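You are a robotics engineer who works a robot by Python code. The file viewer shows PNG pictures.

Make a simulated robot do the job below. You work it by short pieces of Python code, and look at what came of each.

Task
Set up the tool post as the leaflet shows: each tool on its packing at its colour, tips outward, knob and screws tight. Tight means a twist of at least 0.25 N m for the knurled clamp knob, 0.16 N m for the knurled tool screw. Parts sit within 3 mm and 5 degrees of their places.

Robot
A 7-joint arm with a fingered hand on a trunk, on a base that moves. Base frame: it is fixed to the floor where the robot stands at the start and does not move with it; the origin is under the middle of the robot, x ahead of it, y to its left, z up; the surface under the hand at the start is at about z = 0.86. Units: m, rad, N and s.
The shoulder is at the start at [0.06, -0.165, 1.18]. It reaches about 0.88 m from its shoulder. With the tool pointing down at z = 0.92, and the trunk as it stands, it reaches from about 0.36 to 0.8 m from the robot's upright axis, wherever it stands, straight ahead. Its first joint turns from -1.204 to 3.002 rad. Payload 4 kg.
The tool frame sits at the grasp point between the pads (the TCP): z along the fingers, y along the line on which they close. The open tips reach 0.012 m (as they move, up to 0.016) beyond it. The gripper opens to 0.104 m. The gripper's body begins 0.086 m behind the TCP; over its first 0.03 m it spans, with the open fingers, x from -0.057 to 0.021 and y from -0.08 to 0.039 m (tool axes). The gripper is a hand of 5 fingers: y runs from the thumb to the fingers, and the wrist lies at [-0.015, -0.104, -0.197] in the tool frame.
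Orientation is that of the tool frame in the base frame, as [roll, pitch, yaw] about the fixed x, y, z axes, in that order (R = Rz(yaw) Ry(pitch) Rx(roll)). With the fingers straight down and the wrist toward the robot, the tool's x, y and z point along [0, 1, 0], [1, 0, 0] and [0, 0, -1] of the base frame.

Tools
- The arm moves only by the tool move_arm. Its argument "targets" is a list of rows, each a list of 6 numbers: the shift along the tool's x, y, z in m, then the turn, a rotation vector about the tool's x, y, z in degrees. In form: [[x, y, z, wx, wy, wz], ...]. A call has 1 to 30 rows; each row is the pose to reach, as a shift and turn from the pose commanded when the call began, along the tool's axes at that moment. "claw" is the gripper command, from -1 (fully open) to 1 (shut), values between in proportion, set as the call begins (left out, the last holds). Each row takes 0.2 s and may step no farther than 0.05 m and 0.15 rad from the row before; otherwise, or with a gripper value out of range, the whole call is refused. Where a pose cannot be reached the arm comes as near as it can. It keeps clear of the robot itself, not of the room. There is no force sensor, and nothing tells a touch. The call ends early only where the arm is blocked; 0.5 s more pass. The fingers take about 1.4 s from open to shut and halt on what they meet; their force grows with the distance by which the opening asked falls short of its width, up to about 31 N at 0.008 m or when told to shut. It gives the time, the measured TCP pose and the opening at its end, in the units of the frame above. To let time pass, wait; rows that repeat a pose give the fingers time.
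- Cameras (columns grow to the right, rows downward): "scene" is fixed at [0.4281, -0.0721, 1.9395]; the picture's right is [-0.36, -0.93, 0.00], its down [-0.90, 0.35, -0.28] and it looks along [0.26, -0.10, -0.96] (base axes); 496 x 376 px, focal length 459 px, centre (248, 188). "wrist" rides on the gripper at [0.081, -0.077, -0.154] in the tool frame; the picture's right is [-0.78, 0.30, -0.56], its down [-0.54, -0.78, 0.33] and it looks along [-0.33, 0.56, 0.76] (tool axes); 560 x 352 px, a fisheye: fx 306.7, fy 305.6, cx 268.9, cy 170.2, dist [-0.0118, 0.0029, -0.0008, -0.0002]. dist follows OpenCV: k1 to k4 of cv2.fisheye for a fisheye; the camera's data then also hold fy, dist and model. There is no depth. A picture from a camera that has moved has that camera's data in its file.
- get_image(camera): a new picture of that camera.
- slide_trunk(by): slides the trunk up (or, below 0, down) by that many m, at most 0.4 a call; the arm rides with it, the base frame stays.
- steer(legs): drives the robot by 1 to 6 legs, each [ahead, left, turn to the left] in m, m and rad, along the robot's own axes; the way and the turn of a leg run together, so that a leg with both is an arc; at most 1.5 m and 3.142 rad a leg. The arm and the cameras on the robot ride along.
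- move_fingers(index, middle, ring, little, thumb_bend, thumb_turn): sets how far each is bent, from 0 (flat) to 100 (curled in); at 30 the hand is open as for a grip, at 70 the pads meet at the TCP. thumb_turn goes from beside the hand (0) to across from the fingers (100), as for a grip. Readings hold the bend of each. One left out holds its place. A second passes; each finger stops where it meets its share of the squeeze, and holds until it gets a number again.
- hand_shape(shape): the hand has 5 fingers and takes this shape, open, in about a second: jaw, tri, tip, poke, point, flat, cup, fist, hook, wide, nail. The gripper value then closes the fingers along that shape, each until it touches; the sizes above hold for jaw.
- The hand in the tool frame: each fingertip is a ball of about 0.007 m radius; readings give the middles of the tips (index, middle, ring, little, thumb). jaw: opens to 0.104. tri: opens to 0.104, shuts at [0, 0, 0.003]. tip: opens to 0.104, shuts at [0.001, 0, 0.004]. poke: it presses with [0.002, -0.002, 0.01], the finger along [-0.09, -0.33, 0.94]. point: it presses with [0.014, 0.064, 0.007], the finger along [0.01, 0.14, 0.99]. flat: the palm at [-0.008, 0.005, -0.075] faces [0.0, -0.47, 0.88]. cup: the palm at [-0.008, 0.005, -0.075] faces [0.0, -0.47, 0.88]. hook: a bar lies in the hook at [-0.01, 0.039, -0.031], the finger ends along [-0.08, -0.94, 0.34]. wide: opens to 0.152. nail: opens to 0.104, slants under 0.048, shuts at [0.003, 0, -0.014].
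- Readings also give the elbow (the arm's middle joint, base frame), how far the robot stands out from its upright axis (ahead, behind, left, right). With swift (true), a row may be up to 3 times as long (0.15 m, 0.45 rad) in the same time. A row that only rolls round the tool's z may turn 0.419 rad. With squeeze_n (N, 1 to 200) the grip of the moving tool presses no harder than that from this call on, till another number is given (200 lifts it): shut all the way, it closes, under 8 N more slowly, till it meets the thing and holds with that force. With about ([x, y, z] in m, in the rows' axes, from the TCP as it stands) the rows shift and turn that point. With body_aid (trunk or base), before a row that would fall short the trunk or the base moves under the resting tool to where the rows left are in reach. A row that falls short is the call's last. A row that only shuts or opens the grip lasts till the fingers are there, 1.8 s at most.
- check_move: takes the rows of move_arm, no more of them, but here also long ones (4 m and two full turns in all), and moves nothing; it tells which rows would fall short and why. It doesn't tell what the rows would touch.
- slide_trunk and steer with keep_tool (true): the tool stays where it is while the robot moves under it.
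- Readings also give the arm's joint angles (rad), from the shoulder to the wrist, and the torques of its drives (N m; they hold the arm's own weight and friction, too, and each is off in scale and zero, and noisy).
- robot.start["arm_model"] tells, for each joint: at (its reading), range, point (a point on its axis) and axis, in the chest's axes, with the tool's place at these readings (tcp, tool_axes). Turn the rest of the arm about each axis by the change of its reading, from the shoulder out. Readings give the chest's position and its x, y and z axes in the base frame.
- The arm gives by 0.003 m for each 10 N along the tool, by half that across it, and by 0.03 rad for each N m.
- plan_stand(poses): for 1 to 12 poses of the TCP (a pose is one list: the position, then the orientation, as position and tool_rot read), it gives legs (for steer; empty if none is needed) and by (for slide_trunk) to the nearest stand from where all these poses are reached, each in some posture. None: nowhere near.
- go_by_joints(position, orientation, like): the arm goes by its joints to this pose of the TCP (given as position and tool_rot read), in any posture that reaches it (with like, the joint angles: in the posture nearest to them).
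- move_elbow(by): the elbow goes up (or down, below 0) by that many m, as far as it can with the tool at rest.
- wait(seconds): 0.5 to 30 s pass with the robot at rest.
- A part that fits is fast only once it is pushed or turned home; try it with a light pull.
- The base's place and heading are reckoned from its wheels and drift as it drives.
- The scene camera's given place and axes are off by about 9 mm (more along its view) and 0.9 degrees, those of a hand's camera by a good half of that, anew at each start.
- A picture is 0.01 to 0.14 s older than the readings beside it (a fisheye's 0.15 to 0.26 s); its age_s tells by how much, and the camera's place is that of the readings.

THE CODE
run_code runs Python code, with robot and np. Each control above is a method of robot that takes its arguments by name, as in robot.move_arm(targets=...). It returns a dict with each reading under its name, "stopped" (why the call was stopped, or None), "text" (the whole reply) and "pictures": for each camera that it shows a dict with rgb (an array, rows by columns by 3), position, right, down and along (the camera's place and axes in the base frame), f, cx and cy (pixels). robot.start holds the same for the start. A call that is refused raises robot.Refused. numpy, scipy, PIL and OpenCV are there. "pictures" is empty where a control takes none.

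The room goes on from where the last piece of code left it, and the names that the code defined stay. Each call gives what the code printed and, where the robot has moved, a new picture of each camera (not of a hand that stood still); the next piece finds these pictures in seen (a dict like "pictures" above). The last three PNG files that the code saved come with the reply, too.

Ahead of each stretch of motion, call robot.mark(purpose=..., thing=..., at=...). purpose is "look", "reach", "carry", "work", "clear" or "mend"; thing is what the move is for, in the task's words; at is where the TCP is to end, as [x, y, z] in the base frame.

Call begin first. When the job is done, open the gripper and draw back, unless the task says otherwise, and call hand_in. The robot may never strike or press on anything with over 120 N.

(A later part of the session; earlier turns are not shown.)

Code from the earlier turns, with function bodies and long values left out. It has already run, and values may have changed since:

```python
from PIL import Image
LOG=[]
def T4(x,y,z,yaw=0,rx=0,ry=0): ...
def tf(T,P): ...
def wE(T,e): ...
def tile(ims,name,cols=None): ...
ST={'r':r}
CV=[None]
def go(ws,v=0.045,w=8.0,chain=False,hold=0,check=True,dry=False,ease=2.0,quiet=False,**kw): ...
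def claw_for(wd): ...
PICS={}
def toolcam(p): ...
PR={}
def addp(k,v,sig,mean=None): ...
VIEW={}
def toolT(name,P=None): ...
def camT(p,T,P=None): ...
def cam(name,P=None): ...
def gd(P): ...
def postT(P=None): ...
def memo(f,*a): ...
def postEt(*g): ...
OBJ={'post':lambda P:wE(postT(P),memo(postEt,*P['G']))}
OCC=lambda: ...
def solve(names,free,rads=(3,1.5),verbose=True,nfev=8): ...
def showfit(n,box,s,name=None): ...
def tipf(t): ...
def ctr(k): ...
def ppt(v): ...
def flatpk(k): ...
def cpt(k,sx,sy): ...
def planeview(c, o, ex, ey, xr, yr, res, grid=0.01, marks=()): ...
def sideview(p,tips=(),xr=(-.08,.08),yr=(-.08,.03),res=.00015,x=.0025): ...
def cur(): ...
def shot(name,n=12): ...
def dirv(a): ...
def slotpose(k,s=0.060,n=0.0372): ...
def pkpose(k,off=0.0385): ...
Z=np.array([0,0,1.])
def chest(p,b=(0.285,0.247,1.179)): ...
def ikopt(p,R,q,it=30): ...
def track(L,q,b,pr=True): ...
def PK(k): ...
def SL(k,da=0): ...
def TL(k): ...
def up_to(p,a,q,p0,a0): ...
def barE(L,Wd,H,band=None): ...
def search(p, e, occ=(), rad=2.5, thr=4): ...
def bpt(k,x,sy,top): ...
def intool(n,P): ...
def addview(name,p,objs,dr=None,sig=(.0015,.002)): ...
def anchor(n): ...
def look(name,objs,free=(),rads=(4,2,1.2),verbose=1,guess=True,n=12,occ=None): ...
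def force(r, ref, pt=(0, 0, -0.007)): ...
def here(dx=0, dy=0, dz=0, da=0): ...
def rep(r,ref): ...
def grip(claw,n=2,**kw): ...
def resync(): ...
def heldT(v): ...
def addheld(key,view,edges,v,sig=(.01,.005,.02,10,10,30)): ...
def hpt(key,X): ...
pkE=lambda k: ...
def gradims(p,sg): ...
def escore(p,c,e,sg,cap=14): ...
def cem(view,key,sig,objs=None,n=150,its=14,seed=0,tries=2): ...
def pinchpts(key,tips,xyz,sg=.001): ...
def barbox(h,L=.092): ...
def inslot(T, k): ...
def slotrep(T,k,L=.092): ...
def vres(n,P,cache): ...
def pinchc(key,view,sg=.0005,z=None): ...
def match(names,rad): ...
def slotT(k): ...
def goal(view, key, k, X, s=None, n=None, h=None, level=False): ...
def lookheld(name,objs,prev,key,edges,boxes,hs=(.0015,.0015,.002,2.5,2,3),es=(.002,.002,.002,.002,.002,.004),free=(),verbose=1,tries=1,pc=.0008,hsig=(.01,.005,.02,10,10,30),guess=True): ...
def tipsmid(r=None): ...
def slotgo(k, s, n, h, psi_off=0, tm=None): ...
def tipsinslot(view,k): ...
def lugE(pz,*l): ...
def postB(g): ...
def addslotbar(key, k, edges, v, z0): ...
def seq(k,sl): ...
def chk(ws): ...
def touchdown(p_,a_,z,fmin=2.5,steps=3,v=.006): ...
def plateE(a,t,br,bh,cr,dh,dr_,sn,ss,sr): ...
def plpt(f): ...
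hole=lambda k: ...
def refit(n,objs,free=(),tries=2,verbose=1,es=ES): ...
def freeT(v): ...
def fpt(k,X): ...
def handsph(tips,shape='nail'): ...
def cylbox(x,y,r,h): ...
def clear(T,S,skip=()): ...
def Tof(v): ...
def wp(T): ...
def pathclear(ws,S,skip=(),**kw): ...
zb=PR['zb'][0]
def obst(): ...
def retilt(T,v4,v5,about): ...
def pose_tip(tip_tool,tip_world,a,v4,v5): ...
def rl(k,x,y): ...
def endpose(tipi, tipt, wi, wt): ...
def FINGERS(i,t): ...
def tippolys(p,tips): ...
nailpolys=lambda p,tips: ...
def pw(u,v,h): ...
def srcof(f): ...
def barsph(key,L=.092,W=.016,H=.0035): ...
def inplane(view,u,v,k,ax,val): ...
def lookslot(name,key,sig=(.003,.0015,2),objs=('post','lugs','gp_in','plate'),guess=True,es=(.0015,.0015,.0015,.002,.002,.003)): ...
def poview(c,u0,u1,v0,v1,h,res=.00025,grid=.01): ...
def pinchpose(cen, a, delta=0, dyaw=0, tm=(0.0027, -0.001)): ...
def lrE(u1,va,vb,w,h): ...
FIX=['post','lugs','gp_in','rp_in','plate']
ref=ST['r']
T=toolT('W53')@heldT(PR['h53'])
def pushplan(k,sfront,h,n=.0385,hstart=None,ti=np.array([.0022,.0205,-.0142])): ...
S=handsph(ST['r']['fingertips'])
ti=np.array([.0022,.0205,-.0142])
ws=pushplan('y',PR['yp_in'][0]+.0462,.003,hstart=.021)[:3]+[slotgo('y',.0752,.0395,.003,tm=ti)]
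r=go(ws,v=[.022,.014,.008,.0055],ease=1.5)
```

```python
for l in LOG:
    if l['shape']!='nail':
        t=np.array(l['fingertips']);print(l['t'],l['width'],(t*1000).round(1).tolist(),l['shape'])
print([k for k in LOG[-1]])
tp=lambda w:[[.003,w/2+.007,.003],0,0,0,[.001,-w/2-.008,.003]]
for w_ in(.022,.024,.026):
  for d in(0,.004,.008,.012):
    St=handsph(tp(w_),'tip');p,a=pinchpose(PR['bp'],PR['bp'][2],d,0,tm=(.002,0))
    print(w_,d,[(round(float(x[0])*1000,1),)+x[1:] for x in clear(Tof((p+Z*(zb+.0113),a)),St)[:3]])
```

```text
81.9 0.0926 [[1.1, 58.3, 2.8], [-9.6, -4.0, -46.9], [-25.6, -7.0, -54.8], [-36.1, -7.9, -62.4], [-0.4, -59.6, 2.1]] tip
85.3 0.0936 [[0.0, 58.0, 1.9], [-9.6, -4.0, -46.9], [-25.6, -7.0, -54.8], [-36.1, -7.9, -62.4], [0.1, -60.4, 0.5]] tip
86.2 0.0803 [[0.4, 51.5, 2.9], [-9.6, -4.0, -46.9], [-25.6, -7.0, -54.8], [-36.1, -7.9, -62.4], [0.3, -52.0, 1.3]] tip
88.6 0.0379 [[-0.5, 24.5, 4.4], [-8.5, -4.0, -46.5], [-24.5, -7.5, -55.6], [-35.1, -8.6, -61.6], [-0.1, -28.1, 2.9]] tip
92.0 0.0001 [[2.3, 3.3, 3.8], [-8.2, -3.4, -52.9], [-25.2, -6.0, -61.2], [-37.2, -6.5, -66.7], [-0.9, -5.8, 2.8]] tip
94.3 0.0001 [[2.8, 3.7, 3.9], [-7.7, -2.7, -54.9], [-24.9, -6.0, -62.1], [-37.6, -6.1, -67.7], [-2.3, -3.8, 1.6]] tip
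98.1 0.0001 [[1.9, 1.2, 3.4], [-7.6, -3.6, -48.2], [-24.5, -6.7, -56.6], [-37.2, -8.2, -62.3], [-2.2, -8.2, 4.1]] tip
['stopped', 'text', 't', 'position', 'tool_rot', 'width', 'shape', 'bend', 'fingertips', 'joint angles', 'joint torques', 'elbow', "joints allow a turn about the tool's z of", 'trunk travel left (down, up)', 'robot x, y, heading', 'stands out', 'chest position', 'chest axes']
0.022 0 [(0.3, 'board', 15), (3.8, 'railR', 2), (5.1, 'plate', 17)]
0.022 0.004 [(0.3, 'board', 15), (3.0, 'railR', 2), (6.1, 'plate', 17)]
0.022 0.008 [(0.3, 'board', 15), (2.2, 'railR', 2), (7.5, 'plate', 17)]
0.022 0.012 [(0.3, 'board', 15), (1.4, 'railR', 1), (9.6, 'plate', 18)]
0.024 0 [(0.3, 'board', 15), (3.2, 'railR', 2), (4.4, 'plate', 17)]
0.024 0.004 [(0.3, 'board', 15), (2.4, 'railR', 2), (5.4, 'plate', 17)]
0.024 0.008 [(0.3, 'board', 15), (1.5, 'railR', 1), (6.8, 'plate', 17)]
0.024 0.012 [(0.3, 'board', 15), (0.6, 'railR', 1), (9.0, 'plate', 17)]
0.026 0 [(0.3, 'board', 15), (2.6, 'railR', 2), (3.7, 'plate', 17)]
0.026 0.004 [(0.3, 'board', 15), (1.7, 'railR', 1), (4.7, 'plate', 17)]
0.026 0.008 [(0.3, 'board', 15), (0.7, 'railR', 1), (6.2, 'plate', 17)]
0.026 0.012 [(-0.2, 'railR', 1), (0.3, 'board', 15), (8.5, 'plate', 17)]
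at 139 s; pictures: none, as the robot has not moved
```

```python
anchor('W55')
p,a=pinchpose(PR['bp'],PR['bp'][2],.008,0,tm=(.0005,-.0005))
robot.mark(purpose='clear',thing='yellow packing',at=here(dx=-.012,dz=.05)[0].round(4).tolist())
r=go([here(dx=-.006,dz=.002),here(dx=-.012,dy=.01,dz=.05)],v=[.012,.03],quiet=True)
robot.mark(purpose='reach',thing='blue packing',at=(p+Z*(zb+.0115)).round(4).tolist())
r=robot.hand_shape(shape='tip');ST['r']=r
ws=[(np.r_[pw(80,190,0)[:2],zb+.062],a-3),(p+Z*(zb+.028),a)]
r=go(ws,v=[.045,.025],claw=claw_for(.025),squeeze_n=200)
look('W56',[],guess=False)
addp('bp2',PR['bp'],[.005,.005,3]);OBJ['bp2']=flatpk('bp2')
cem('W56','e_W56',(.002,.002,.002,.002,.002,.003),['bp2','LR','plate'],n=70,its=11,tries=2)
VIEW['W56']['objs']=['bp2','LR','plate'];solve(['W56'],['bp2'],(2.5,2,1.2))
print('packing',(intool('W56',np.r_[PR['bp2'][:2],zb])*1000).round(1))
showfit('W56',(60,30,400,340),4,'a.png')
```

```text
t 144.1 pose [0.775, 0.0163, 0.8977, 80.283, -0.034, 0.2292] w 0.0256 stopped None | err mm [-0.1  1.6  0.2] [-0.19 -0.03  0.23]
   q [1.337, 1.176, -1.511, 1.688, 2.026, -1.061, -1.08] tau [15.12, 1.32, 7.15, 2.76, 0.45, 0.61, -0.12] tips [0.0, 0.0198, 0.004] [-0.0001, -0.0193, 0.0026] chest z 1.18
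bp2 [ 0.7664  0.0156 -9.3757] +- [0.0002 0.0001 0.2627]
e_W56 [ 0.0022  0.0018 -0.0014  0.003   0.0012  0.0002] +- [0.0001 0.0001 0.0001 0.001  0.0012 0.0009]
{'W56': (220, 0.11)} cost 38.8 7.1
packing [ 9.4 -2.2 27.6]
at 144 s; pictures: scene, wrist, a.png
```

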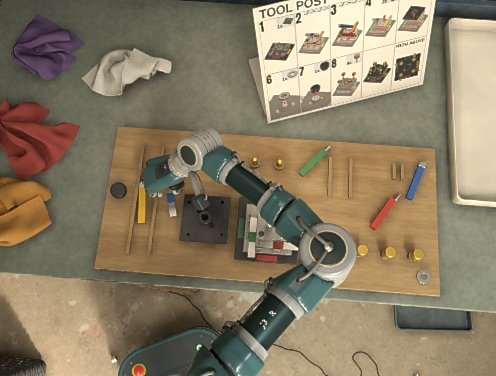

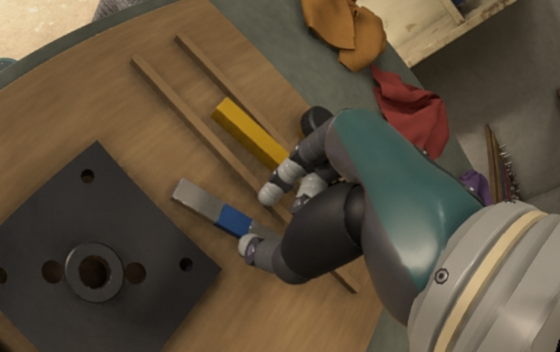

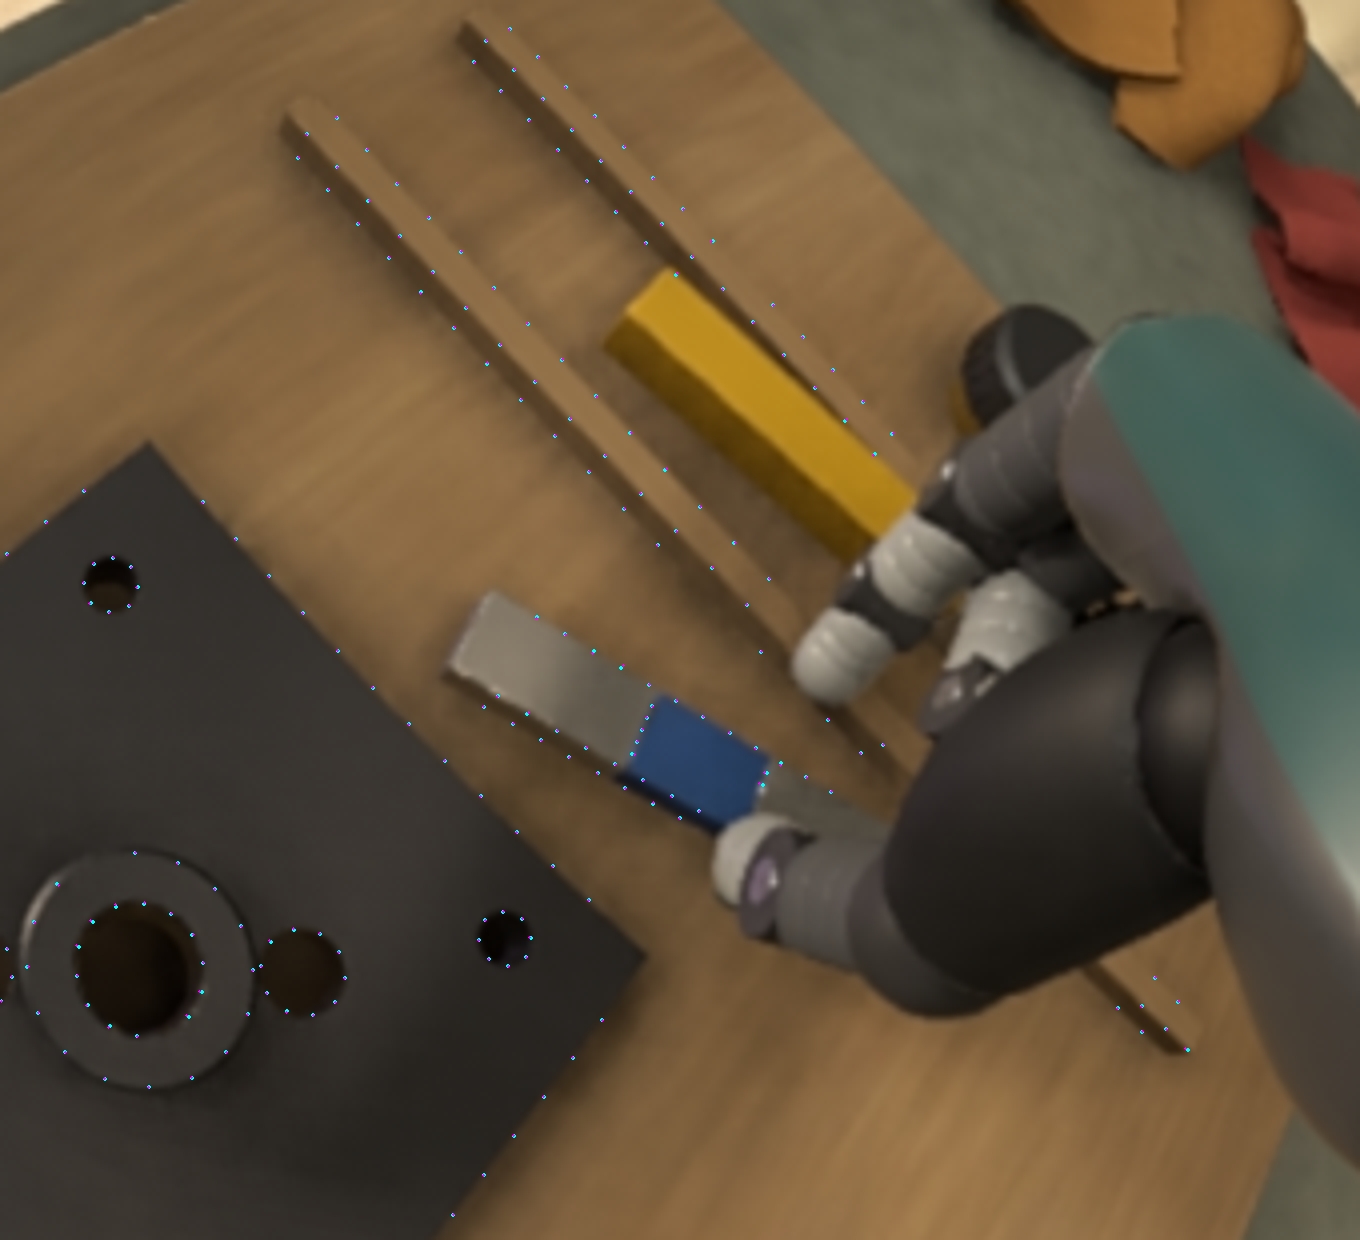

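```python
anchor('W56')
p,a=pinchpose(PR['bp2'],PR['bp2'][2],.008,0,tm=(.0003,.0008))
ref=ST['r']
r=go([(p+Z*(zb+.02),a),(p+Z*(zb+.0112),a)],v=[.008,.005],ease=1.5,quiet=True);rep(r,ref)
def lookfix(name,objs,free=(),guess=True,es=(.0015,.0015,.0015,.002,.002,.003),tries=1,verbose=1):
    look(name,[],guess=guess);cem(name,'e_'+name,es,list(objs),n=60,its=10,tries=tries);VIEW[name]['objs']=list(objs);solve([name],list(free),(2,1.5,1.2),verbose=verbose)
lookfix('W57',['bp2','LR','plate'])
print('packing',(intool('W57',np.r_[PR['bp2'][:2],zb])*1000).round(1))
showfit('W57',(150,130,330,310),5,'a.png')
```

```text
z 0.8832 cmd 0.8807 F [ 0.2 -0.8  7. ] tips [0.0, 0.0198, 0.004] [-0.0001, -0.0207, 0.0044] w 0.0258
e_W57 [ 0.0004  0.0003 -0.0015  0.0025  0.0016  0.0004] +- [0.0001 0.0001 0.0001 0.0009 0.0011 0.0008]
{'W57': (213, 0.11)} cost 41.2 3.3
packing [ 9.2 -0.6 12.8]
at 145 s; pictures: scene, wrist, a.png
```

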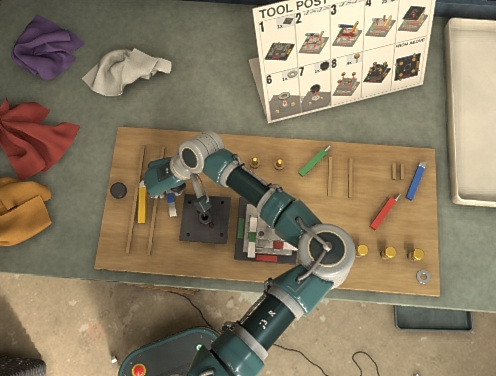

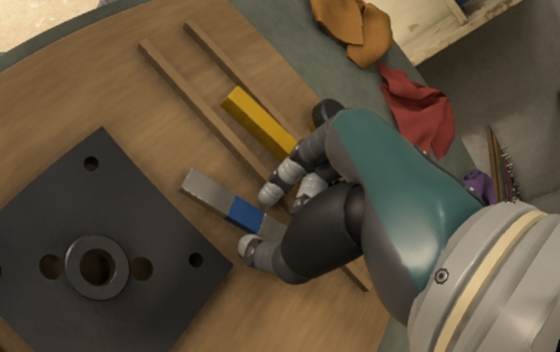

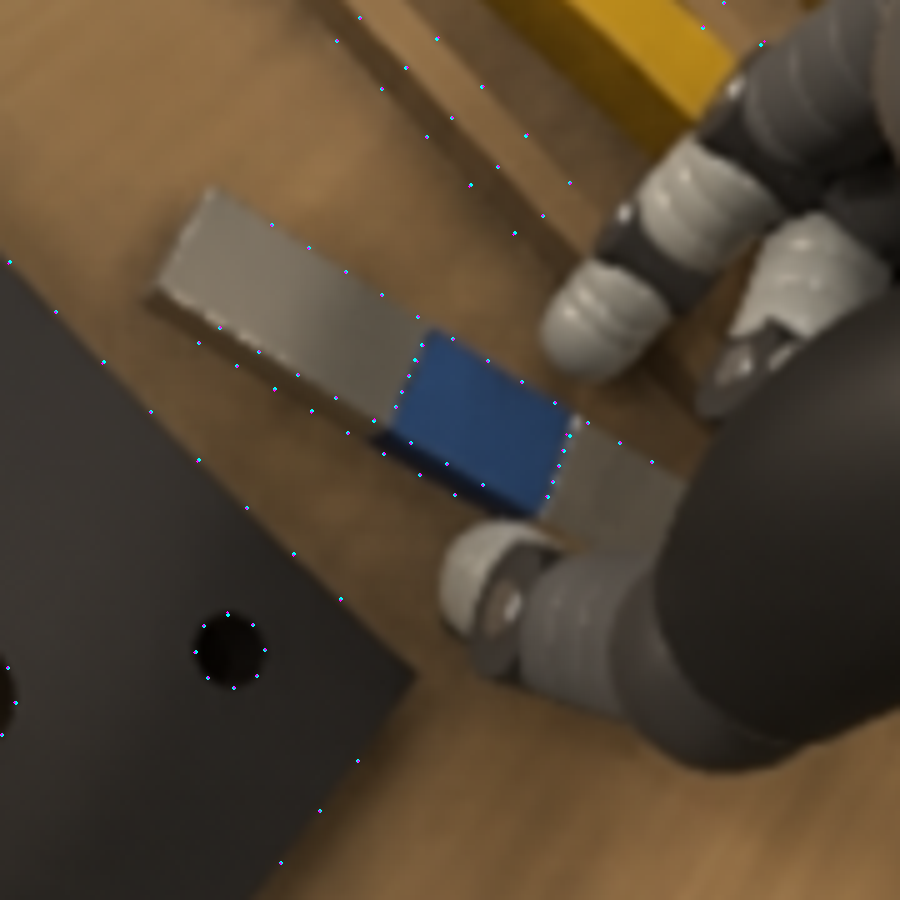

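```python
r=go([here(dz=.0012)],v=.004,ease=0,hold=3,check=False,quiet=True,claw=1,squeeze_n=20);rep(r,ref)
robot.mark(purpose='carry',thing='blue packing',at=list(slotpose('b',.06)[0][:2].round(4))+[round(zb+.038,4)])
r=go([here(dz=.03)],v=.008,ease=1.0,quiet=True);rep(r,ref)
lookheld('W58',['LR','plate'],[.009,-.001,.013,0,0,-10],'h58',pkE('bp'),barbox(.0074),hs=(.0015,.0015,.002,3,3,10),es=(.002,.002,.002,.002,.002,.002),tries=3,guess=True)
tile([Image.fromarray(PICS['W57']['rgb']).crop((150,130,330,310)).resize((720,720),Image.LANCZOS),showfit('W58',(150,130,330,310),4)],'a.png')
```

```text
z 0.8847 cmd 0.8819 F [-0.1 -2.1 11.5] tips [0.0007, 0.0103, 0.0038] [-0.0003, -0.017, 0.0041] w 0.0076
z 0.9065 cmd 0.9119 F [ 0.1  0.2 -0.4] tips [0.0012, 0.0053, 0.0053] [-0.0006, -0.0072, 0.0027] w 0.0001
h58 [ 0.0074 -0.0012  0.0101  4.6175  9.5238 -6.3151] +- [ 0.002   0.0012  0.0018  6.8375  3.3118 13.8586]
e_W58 [ 0.0001  0.0007 -0.0009  0.0019  0.0006  0.0018] +- [0.0001 0.0001 0.0001 0.001  0.0012 0.0009]
{'W58': (198, 0.11)} cost 36.2 3.6
at 148 s; pictures: scene, wrist, a.png
```

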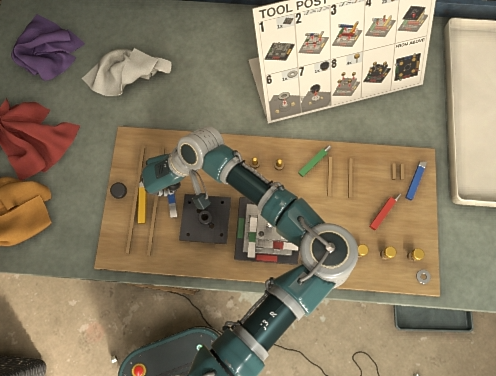

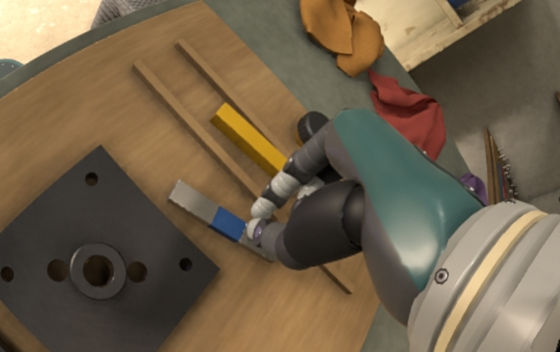

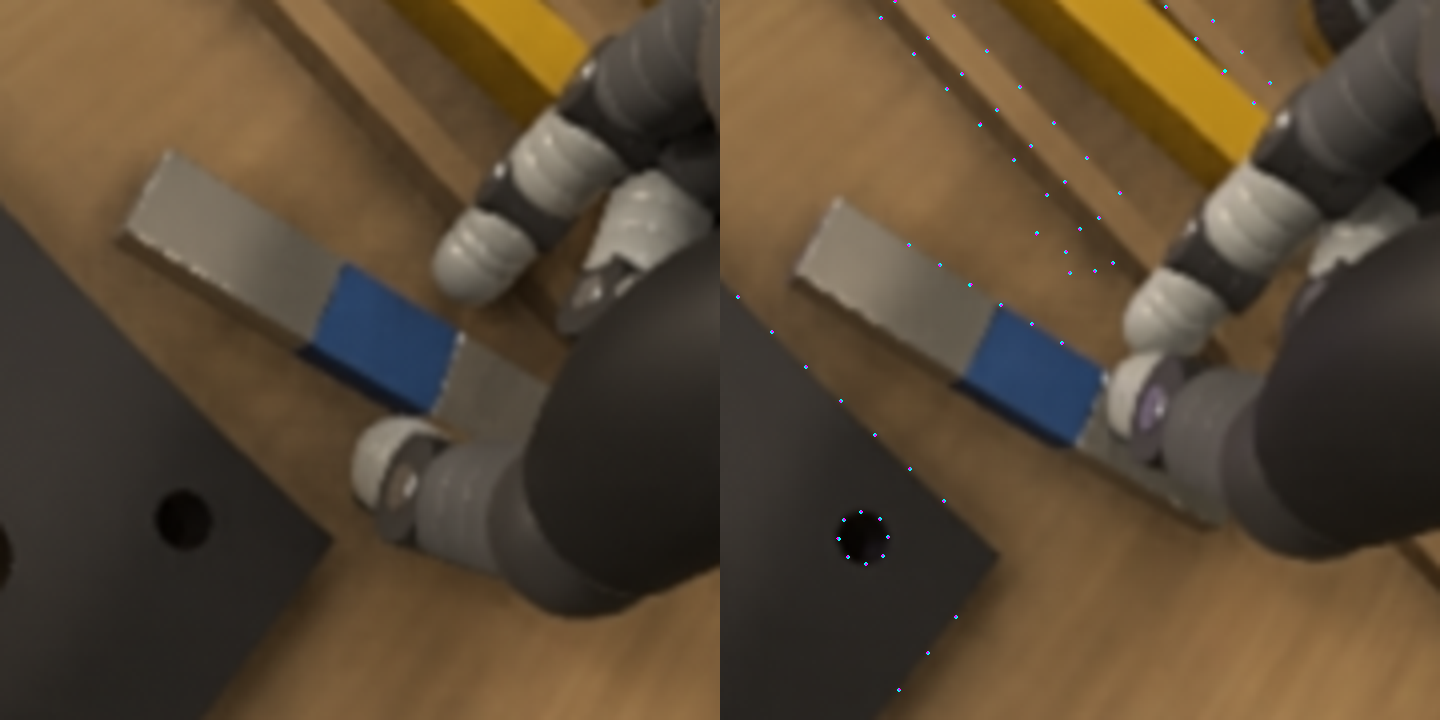

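```python
V=VIEW['W58'];V.pop('held',None);V['extra']=[];V['M'].pop('h58',None)
addp('bp3',PR['bp2'],[.005,.005,4]);OBJ['bp3']=flatpk('bp3')
cem('W58','bp3',(.002,.002,2),n=80,its=10,tries=2);V['objs']=['LR','plate','bp3'];solve(['W58'],['bp3'],(2,1.5,1.2))
print('packing',(intool('W58',np.r_[PR['bp3'][:2],zb])*1000).round(1), tf(np.linalg.inv(postT()),np.r_[PR['bp3'][:2],zb]))
NT=lambda w:[[.0025,w/2+.007,-.0143],0,0,0,[.002,-w/2-.008,-.0146]]
for (u_,v_,da) in((62,243,0),(80,235,0),(84,234,0),(88,233,0),(86,234,-5)):
    cen=pw(u_,v_,0);p,a=pinchpose(cen,PR['bp3'][2]+da,0,0,tm=(.0023,-.0005))
    print(u_,v_,da,[(round(float(x[0])*1000,1),)+x[1:] for x in clear(Tof((p+Z*(zb-.0062),a)),handsph(NT(.026)))[:3]], tf(np.linalg.inv(postT())@T4(cen[0],cen[1],zb,PR['bp3'][2]+da),[-.046,-.008,0]).round(4))
p,a=pinchpose(PR['bp3'],PR['bp3'][2],0,0,tm=(.0023,-.0005))
print([(round(float(x[0])*1000,1),)+x[1:] for x in clear(Tof((p+Z*(zb+.001),a)),handsph(NT(.0)))[:3]])
```

```text
bp3 [  0.7636   0.0138 -11.045 ] +- [0.0002 0.0001 0.2687]
e_W58 [ 0.0001  0.0007 -0.0009  0.002   0.0006  0.0019] +- [0.0001 0.0001 0.0001 0.001  0.0012 0.0009]
{'W58': (222, 0.1)} cost 39.1 3.1
packing [ 9.6 -2.9 35.4] [0.0597 0.2398 0.    ]
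62 243 0 [(-6.9, 'plate', 18), (-2.5, 'railR', 3), (0.4, 'board', 15)] [0.0194 0.2239 0.    ]
80 235 0 [(0.4, 'board', 15), (0.7, 'railR', 4), (5.1, 'plate', 16)] [0.0374 0.2159 0.    ]
84 234 0 [(0.4, 'board', 15), (1.3, 'railR', 4), (8.9, 'plate', 16)] [0.0414 0.2149 0.    ]
88 233 0 [(0.4, 'board', 15), (2.0, 'railR', 4), (12.7, 'plate', 15)] [0.0454 0.2139 0.    ]
86 234 -5 [(0.4, 'board', 15), (0.9, 'railR', 4), (8.7, 'plate', 16)] [0.0419 0.2187 0.    ]
[(3.2, 'plate', 19), (7.6, 'board', 15), (11.2, 'railR', 4)]
at 148 s; pictures: none, as the robot has not moved
```

```python
anchor('W58')
tgt=pw(90,231.5,0);p2,a2=pinchpose(tgt,PR['bp3'][2]-3,0,0,tm=(.003,-.001))
p,a=pinchpose(PR['bp3'],PR['bp3'][2],0,0,tm=(.003,-.001))
robot.mark(purpose='mend',thing='blue packing',at=(p2+Z*zb).round(4).tolist())
r=robot.hand_shape(shape='nail');ST['r']=r
r=go([(p+Z*(zb+.02),a),(p+Z*(zb+.006),a)],v=[.005,.007],ease=1.5,claw=claw_for(.002),squeeze_n=10)
ref=ST['r']
r=go([(p+Z*(zb-.0002),a)],v=.004,ease=0.5,quiet=True);rep(r,ref)
lookfix('W59',['bp3','LR','plate'])
print('packing',(intool('W59',np.r_[PR['bp3'][:2],zb])*1000).round(1))
showfit('W59',(150,130,330,310),5,'a.png')
```

```text
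t 151.0 pose [0.7665, 0.0143, 0.8759, 79.0794, 0.435, -0.1146] w 0.0386 stopped None | err mm [-0.2  0.1  0.4] [ 0.12  0.44 -0.11]
   q [1.312, 1.194, -1.548, 1.712, 2.007, -0.995, -1.082] tau [14.43, 1.3, 7.36, 3.05, 0.53, 0.53, -0.14] tips [0.0015, 0.0247, -0.0143] [0.0019, -0.0252, -0.0146] chest z 1.1787
z 0.8753 cmd 0.8693 F [-1.   0.5  8. ] tips [0.0038, 0.0073, -0.0127] [0.0004, -0.028, -0.0151] w 0.0199
e_W59 [ 0.0006  0.001   0.0002  0.0037 -0.0011  0.0015] +- [0.0001 0.0001 0.0001 0.0009 0.0012 0.0008]
{'W59': (202, 0.19)} cost 44.3 5.0
packing [ 3.3 -2.3  3.1]
at 153 s; pictures: scene, wrist, a.png
```

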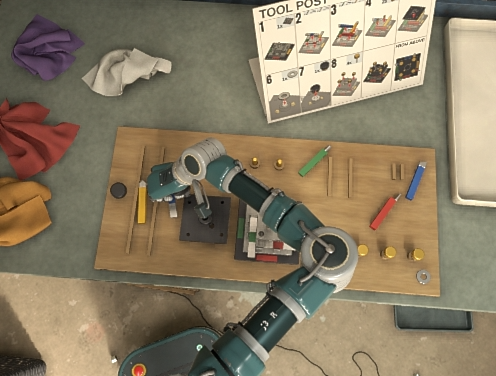

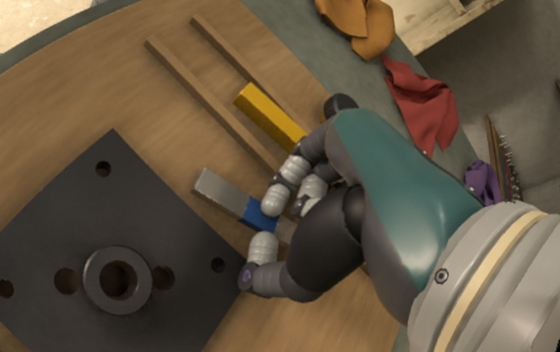

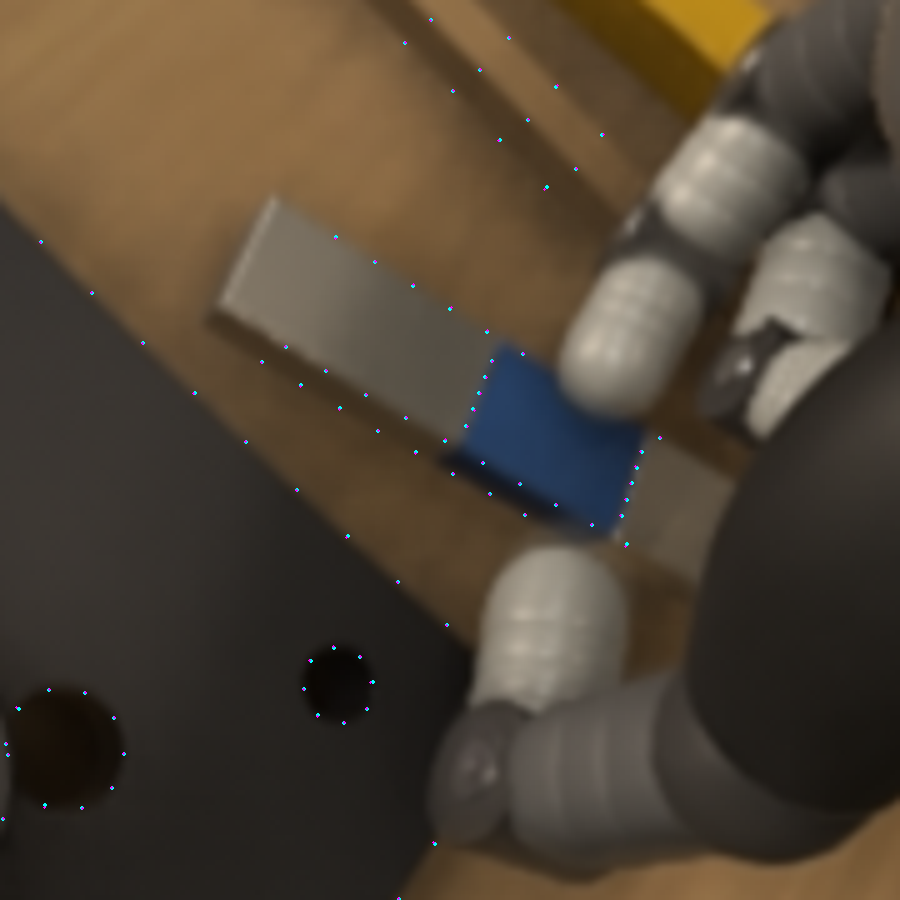

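```python
anchor('W59')
r=go([(p+Z*(zb+.0095),a)],v=.008,ease=0,hold=3,check=False,claw=claw_for(.002),squeeze_n=200)
if r['width']<.006:
    ref=r
    r=go([(p+Z*(zb+.0002),a)],v=.004,ease=0.8,quiet=True);rep(r,ref)
addp('plate2',PR['plate'],[.003,.003,2]);OBJ['plate2']=lambda P:wE(T4(*P['plate2'][:2],P['zb'][0],P['plate2'][2]),memo(plateE,*P['PG']))
addp('bp4',PR['bp3'],[.005,.005,4]);OBJ['bp4']=flatpk('bp4')
lookfix('W60',['bp4','LR','plate2'],free=['bp4','plate2'])
print('packing',(intool('W60',np.r_[PR['bp4'][:2],zb])*1000).round(1),PR['plate'])
showfit('W60',(60,100,330,340),5,'a.png')
```

```text
t 154.1 pose [0.7667, 0.0137, 0.8771, 78.6215, -0.1485, -0.0] w 0.0 stopped None | err mm [-0.  -0.5 -1.9] [-0.33 -0.15 -0.  ]
   q [1.304, 1.203, -1.541, 1.721, 2.012, -0.986, -1.08] tau [15.27, 1.43, 7.15, 2.54, 0.46, 0.47, -0.13] tips [0.0046, 0.0001, -0.0147] [0.0024, -0.0105, -0.0161] chest z 1.178
z 0.8718 cmd 0.8697 F [-1.1 -0.3  3.3] tips [0.0046, 0.0001, -0.0147] [0.0024, -0.0105, -0.0161] w 0.0
bp4 [  0.7657   0.0128 -10.8478] +- [0.0005 0.0003 0.5111]
plate2 [  0.6893  -0.048  -25.3412] +- [0.0005 0.0003 0.1111]
e_W60 [ 0.0008  0.     -0.0017  0.0017  0.0007  0.0011] +- [0.0004 0.0003 0.0001 0.0011 0.0014 0.0015]
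{'W60': (191, 0.1)} cost 33.5 3.4
packing [ 2.8 -1.5  1. ] [  0.6876  -0.0469 -25.421 ]
at 156 s; pictures: scene, wrist, a.png
```

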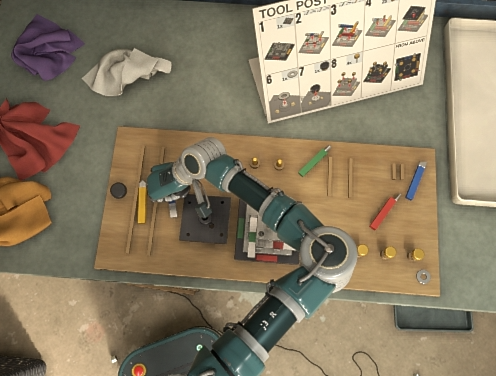

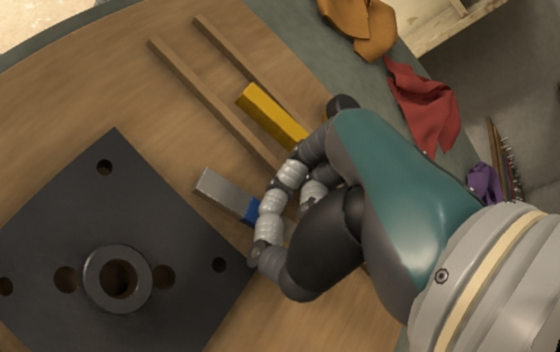

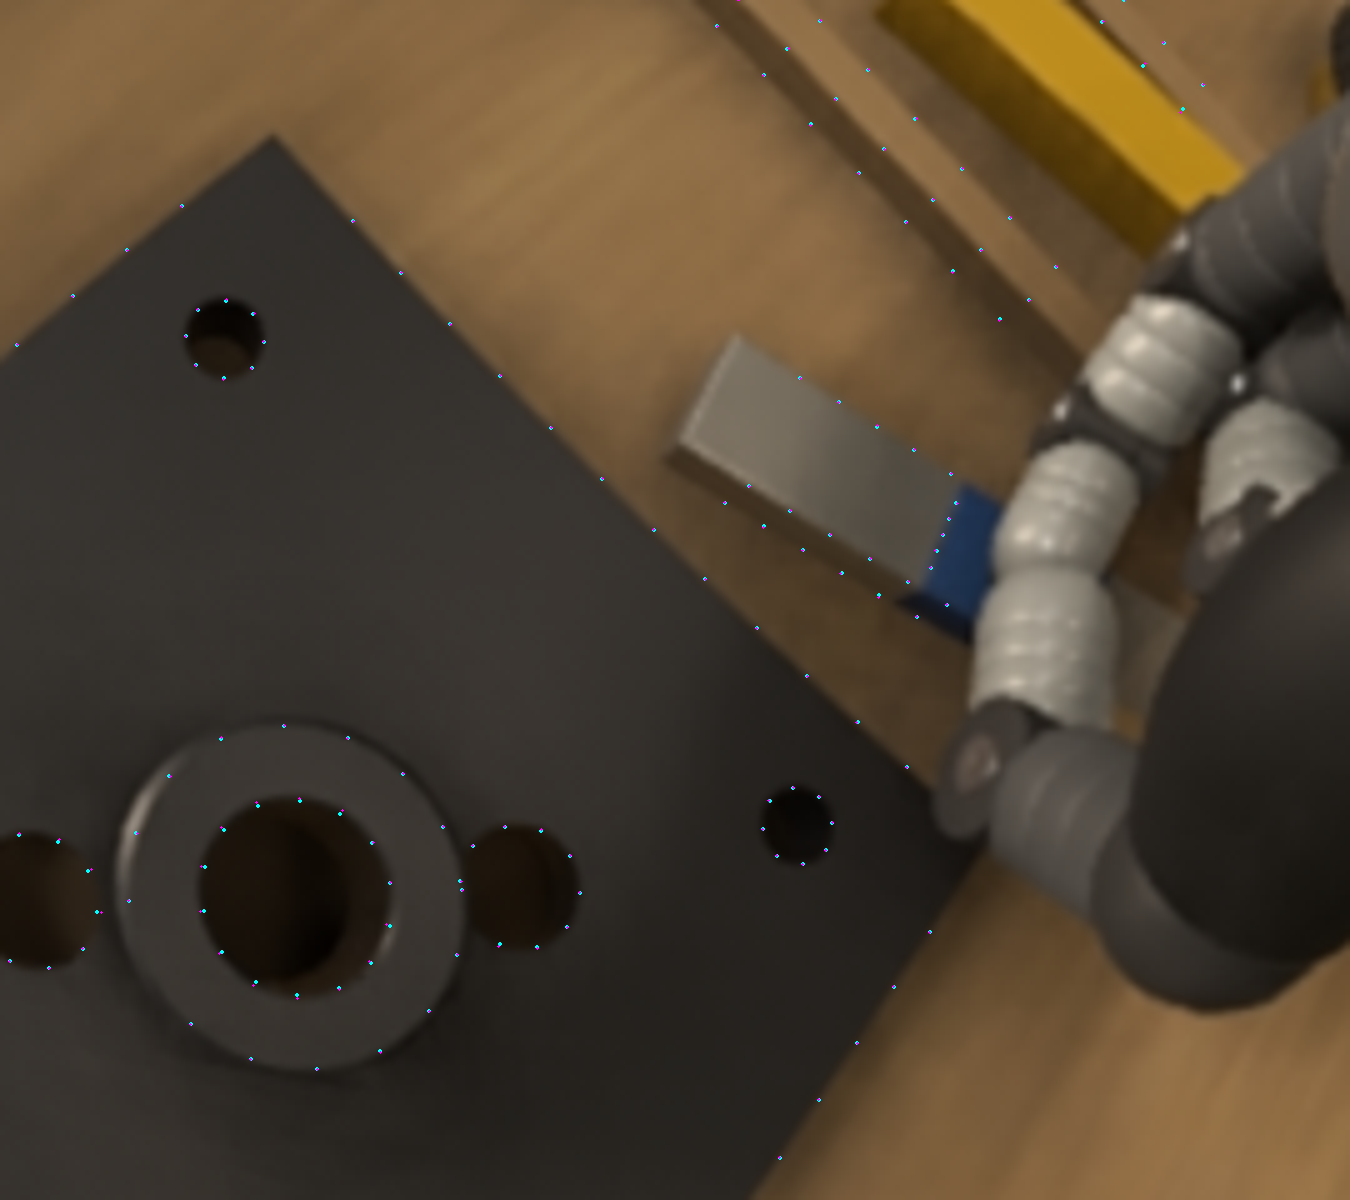

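```python
def pv(du,dv): return du/1000*dirv(PR['post'][2])+dv/1000*dirv(PR['post'][2]+90)
c0=CV[0].copy()
r=go([(c0[:3]+pv(16,-2),c0[3]-1),(c0[:3]+pv(32,-8.5),c0[3]-3)],v=.008,ease=1.2,quiet=True);rep(r,ref)
addp('bp5',np.r_[PR['bp3'][:2]+pv(31,-8.5)[:2],PR['bp3'][2]-2],[.01,.01,6]);OBJ['bp5']=flatpk('bp5')
lookfix('W61',['LR','plate'])
cem('W61','bp5',(.004,.004,3),n=90,its=11,tries=2);VIEW['W61']['objs'].append('bp5');solve(['W61'],['bp5'],(2,1.5,1.2))
print('packing',(intool('W61',np.r_[PR['bp5'][:2],zb])*1000).round(1),tf(np.linalg.inv(postT()),np.r_[PR['bp5'][:2],zb]))
showfit('W61',(60,100,330,340),5,'a.png')
```

```text
z 0.8712 cmd 0.8697 F [-1.6  1.1  6.4] tips [0.0046, 0.0001, -0.0147] [0.0024, -0.0105, -0.0161] w 0.0
e_W61 [ 0.0008  0.0016 -0.0008  0.0031  0.0003  0.0008] +- [0.0001 0.0001 0.0001 0.0008 0.0012 0.001 ]
{'W61': (173, 0.19)} cost 35.6 4.3
bp5 [  0.7859  -0.0074 -11.1483] +- [0.0003 0.0004 0.8558]
e_W61 [ 0.0008  0.0016 -0.0008  0.0032  0.0004  0.0007] +- [0.0001 0.0001 0.0001 0.0008 0.0012 0.001 ]
{'W61': (182, 0.19)} cost 38.2 4.5
packing [ 4.8 -2.9 -0.6] [0.0889 0.2302 0.    ]
at 160 s; pictures: scene, wrist, a.png
```

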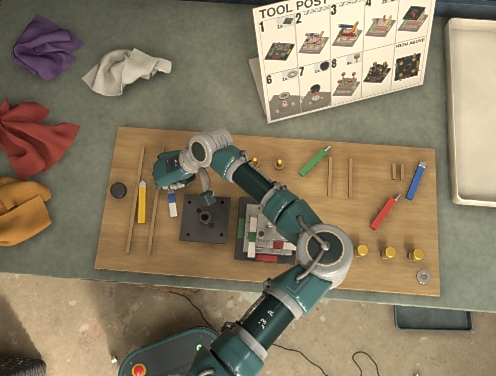

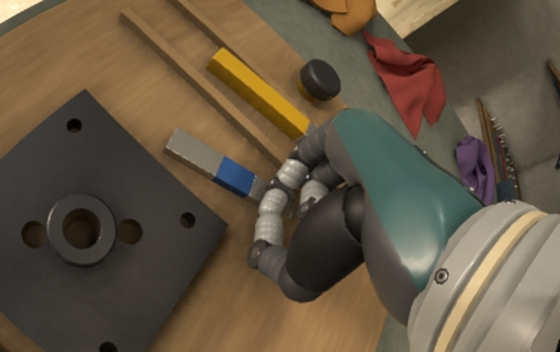

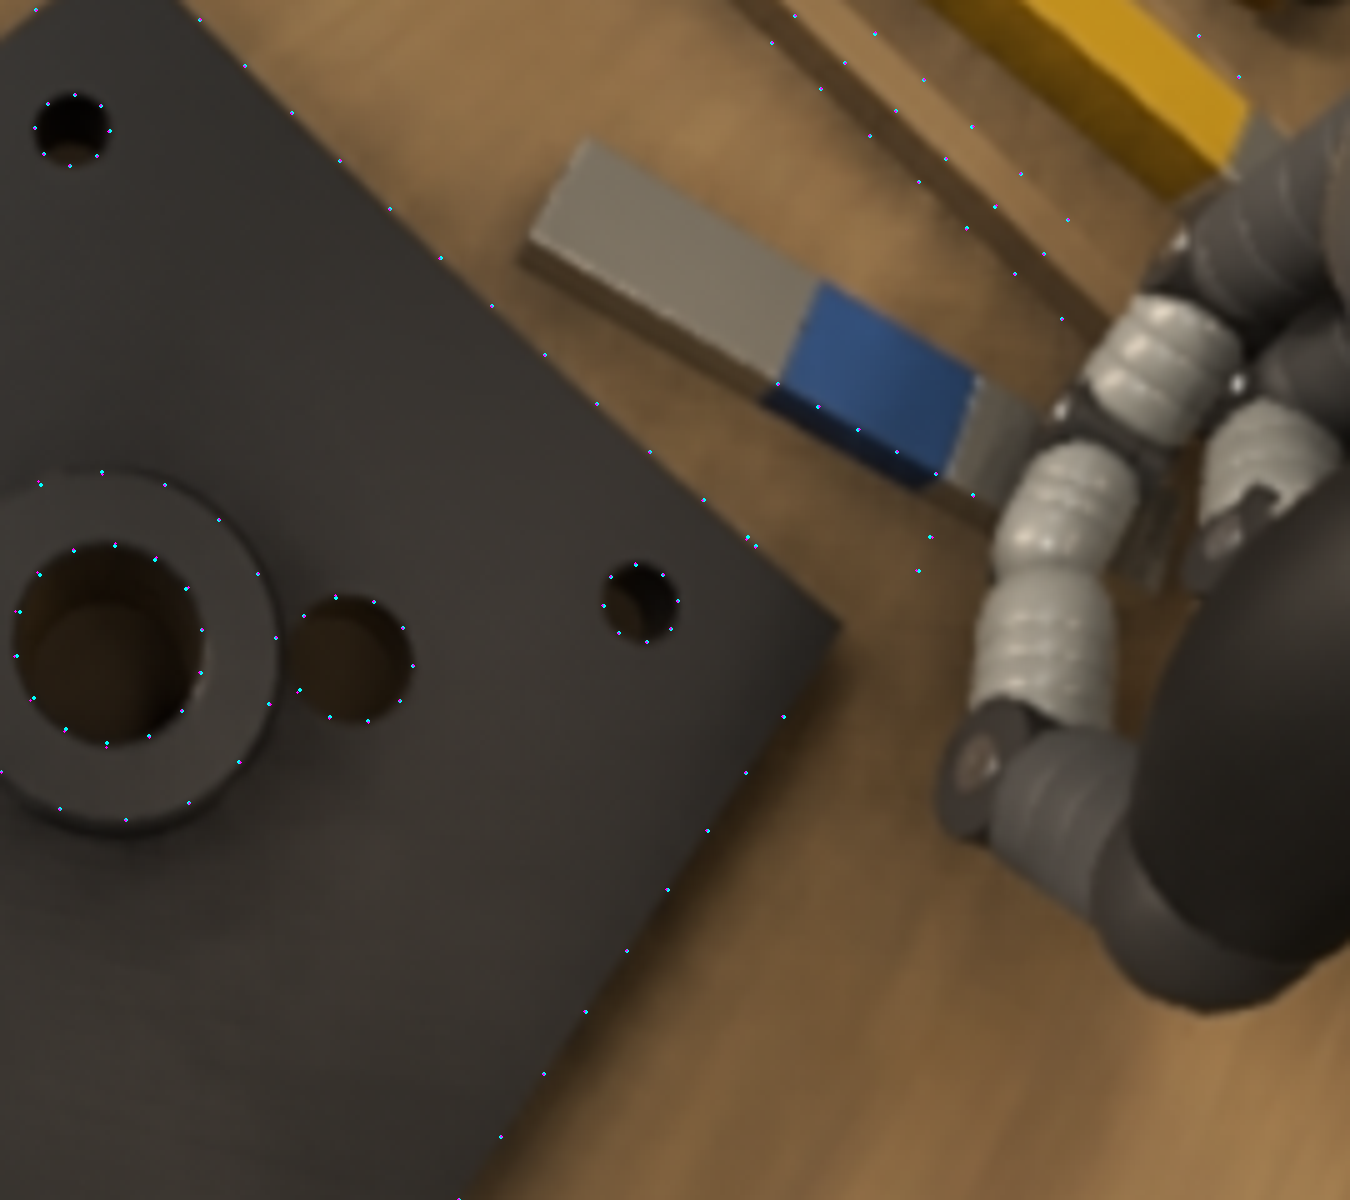

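```python
addp('bp5',PR['bp3'],[.01,.01,6]);VIEW['W61']['M'].pop('bp5')
cem('W61','bp5',(.003,.003,2),n=90,its=11,tries=2);solve(['W61'],['bp5'],(2,1.5,1.2))
print('packing',(intool('W61',np.r_[PR['bp5'][:2],zb])*1000).round(1),tf(np.linalg.inv(postT()),np.r_[PR['bp5'][:2],zb]))
for w_ in(.016,.024):
 for d,dy in((.008,10),(.012,5),(.012,10),(.015,0),(.015,5),(.018,0),(.022,0)):
    p,a=pinchpose(PR['bp5'],PR['bp5'][2],d,dy,tm=(.0023,-.0005+(w_-.016)/2*.6))
    print(w_,d,dy,[(round(float(x[0])*1000,1),)+x[1:] for x in clear(Tof((p+Z*(zb-.0047),a)),handsph(NT(w_)))[:3]])
showfit('W61',(130,100,330,290),5,'a.png')
```

```text
bp5 [  0.7644   0.0131 -11.1887] +- [0.0001 0.0001 0.2261]
e_W61 [ 0.0008  0.0015 -0.0008  0.0032  0.0002  0.0009] +- [0.0001 0.0001 0.0001 0.0008 0.0012 0.001 ]
{'W61': (219, 0.11)} cost 41.8 4.4
packing [30.6 11.9 -0.3] [0.0608 0.2396 0.    ]
0.016 0.008 10 [(1.4, 'plate', 18), (1.8, 'railR', 4), (1.9, 'board', 15)]
0.016 0.012 5 [(0.9, 'railR', 4), (1.9, 'board', 15), (2.5, 'plate', 18)]
0.016 0.012 10 [(1.3, 'railR', 4), (1.9, 'board', 15), (5.0, 'plate', 18)]
0.016 0.015 0 [(0.5, 'railR', 4), (1.9, 'board', 15), (2.8, 'plate', 18)]
0.016 0.015 5 [(0.7, 'railR', 4), (1.9, 'board', 15), (5.3, 'plate', 18)]
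0.016 0.018 0 [(0.3, 'railR', 4), (1.9, 'board', 15), (5.5, 'plate', 18)]
0.016 0.022 0 [(-0.2, 'railR', 3), (1.9, 'board', 15), (9.3, 'plate', 19)]
0.024 0.008 10 [(1.0, 'plate', 17), (1.1, 'railR', 4), (1.9, 'board', 15)]
0.024 0.012 5 [(0.4, 'railR', 4), (1.9, 'board', 15), (2.1, 'plate', 17)]
0.024 0.012 10 [(0.7, 'railR', 4), (1.9, 'board', 15), (4.9, 'plate', 17)]
0.024 0.015 0 [(-0.1, 'railR', 3), (1.9, 'board', 15), (2.3, 'plate', 17)]
0.024 0.015 5 [(0.2, 'railR', 3), (1.9, 'board', 15), (5.1, 'plate', 17)]
0.024 0.018 0 [(-0.4, 'railR', 3), (1.9, 'board', 15), (5.3, 'plate', 17)]
0.024 0.022 0 [(-0.8, 'railR', 3), (1.9, 'board', 15), (9.2, 'plate', 17)]
at 160 s; pictures: a.png
```

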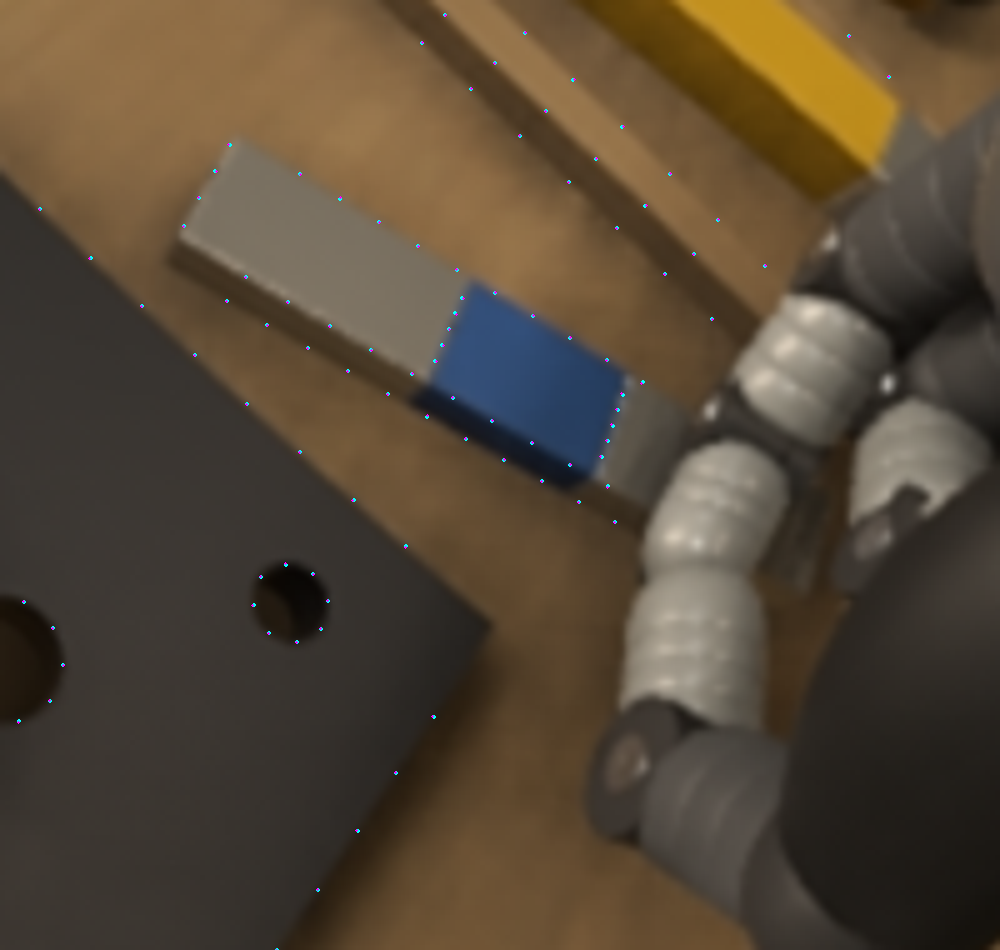

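```python
anchor('W61')
p,a=pinchpose(PR['bp5'],PR['bp5'][2],.0115,10,tm=(.0023,.001))
r=go([here(dz=.007),(p+Z*(zb+.007),a)],v=[.008,.008],w=4,ease=1.2,claw=claw_for(.024),squeeze_n=200)
ref=r
r=go([(p+Z*(zb-.0048),a)],v=.005,ease=1,quiet=True);rep(r,ref)
lookfix('W62',['LR','plate','bp5'])
print('packing',(intool('W62',np.r_[PR['bp5'][:2],zb])*1000).round(1))
showfit('W62',(130,100,330,320),5,'a.png')
```

```text
t 163.3 pose [0.7795, 0.0114, 0.873, 88.6477, 0.3777, -0.1719] w 0.0251 stopped None | err mm [ 1.5  1.6 -3.5] [-0.16  0.38 -0.17]
   q [1.307, 1.124, -1.532, 1.595, 2.066, -1.114, -1.279] tau [16.05, 0.95, 7.06, 2.44, 0.47, 0.4, -0.12] tips [0.0029, 0.0197, -0.0129] [0.0027, -0.0198, -0.0156] chest z 1.1807
z 0.8697 cmd 0.8647 F [-1.3  0.7  3.4] tips [0.0033, 0.0186, -0.014] [0.0027, -0.0198, -0.0156] w 0.0251
e_W62 [ 0.0017  0.0017 -0.0013  0.0042 -0.0005  0.0017] +- [0.0001 0.0001 0.0001 0.0008 0.0011 0.0007]
{'W62': (218, 0.19)} cost 45.0 8.4
packing [14.5  2.1 -1.7]
at 164 s; pictures: scene, wrist, a.png
```

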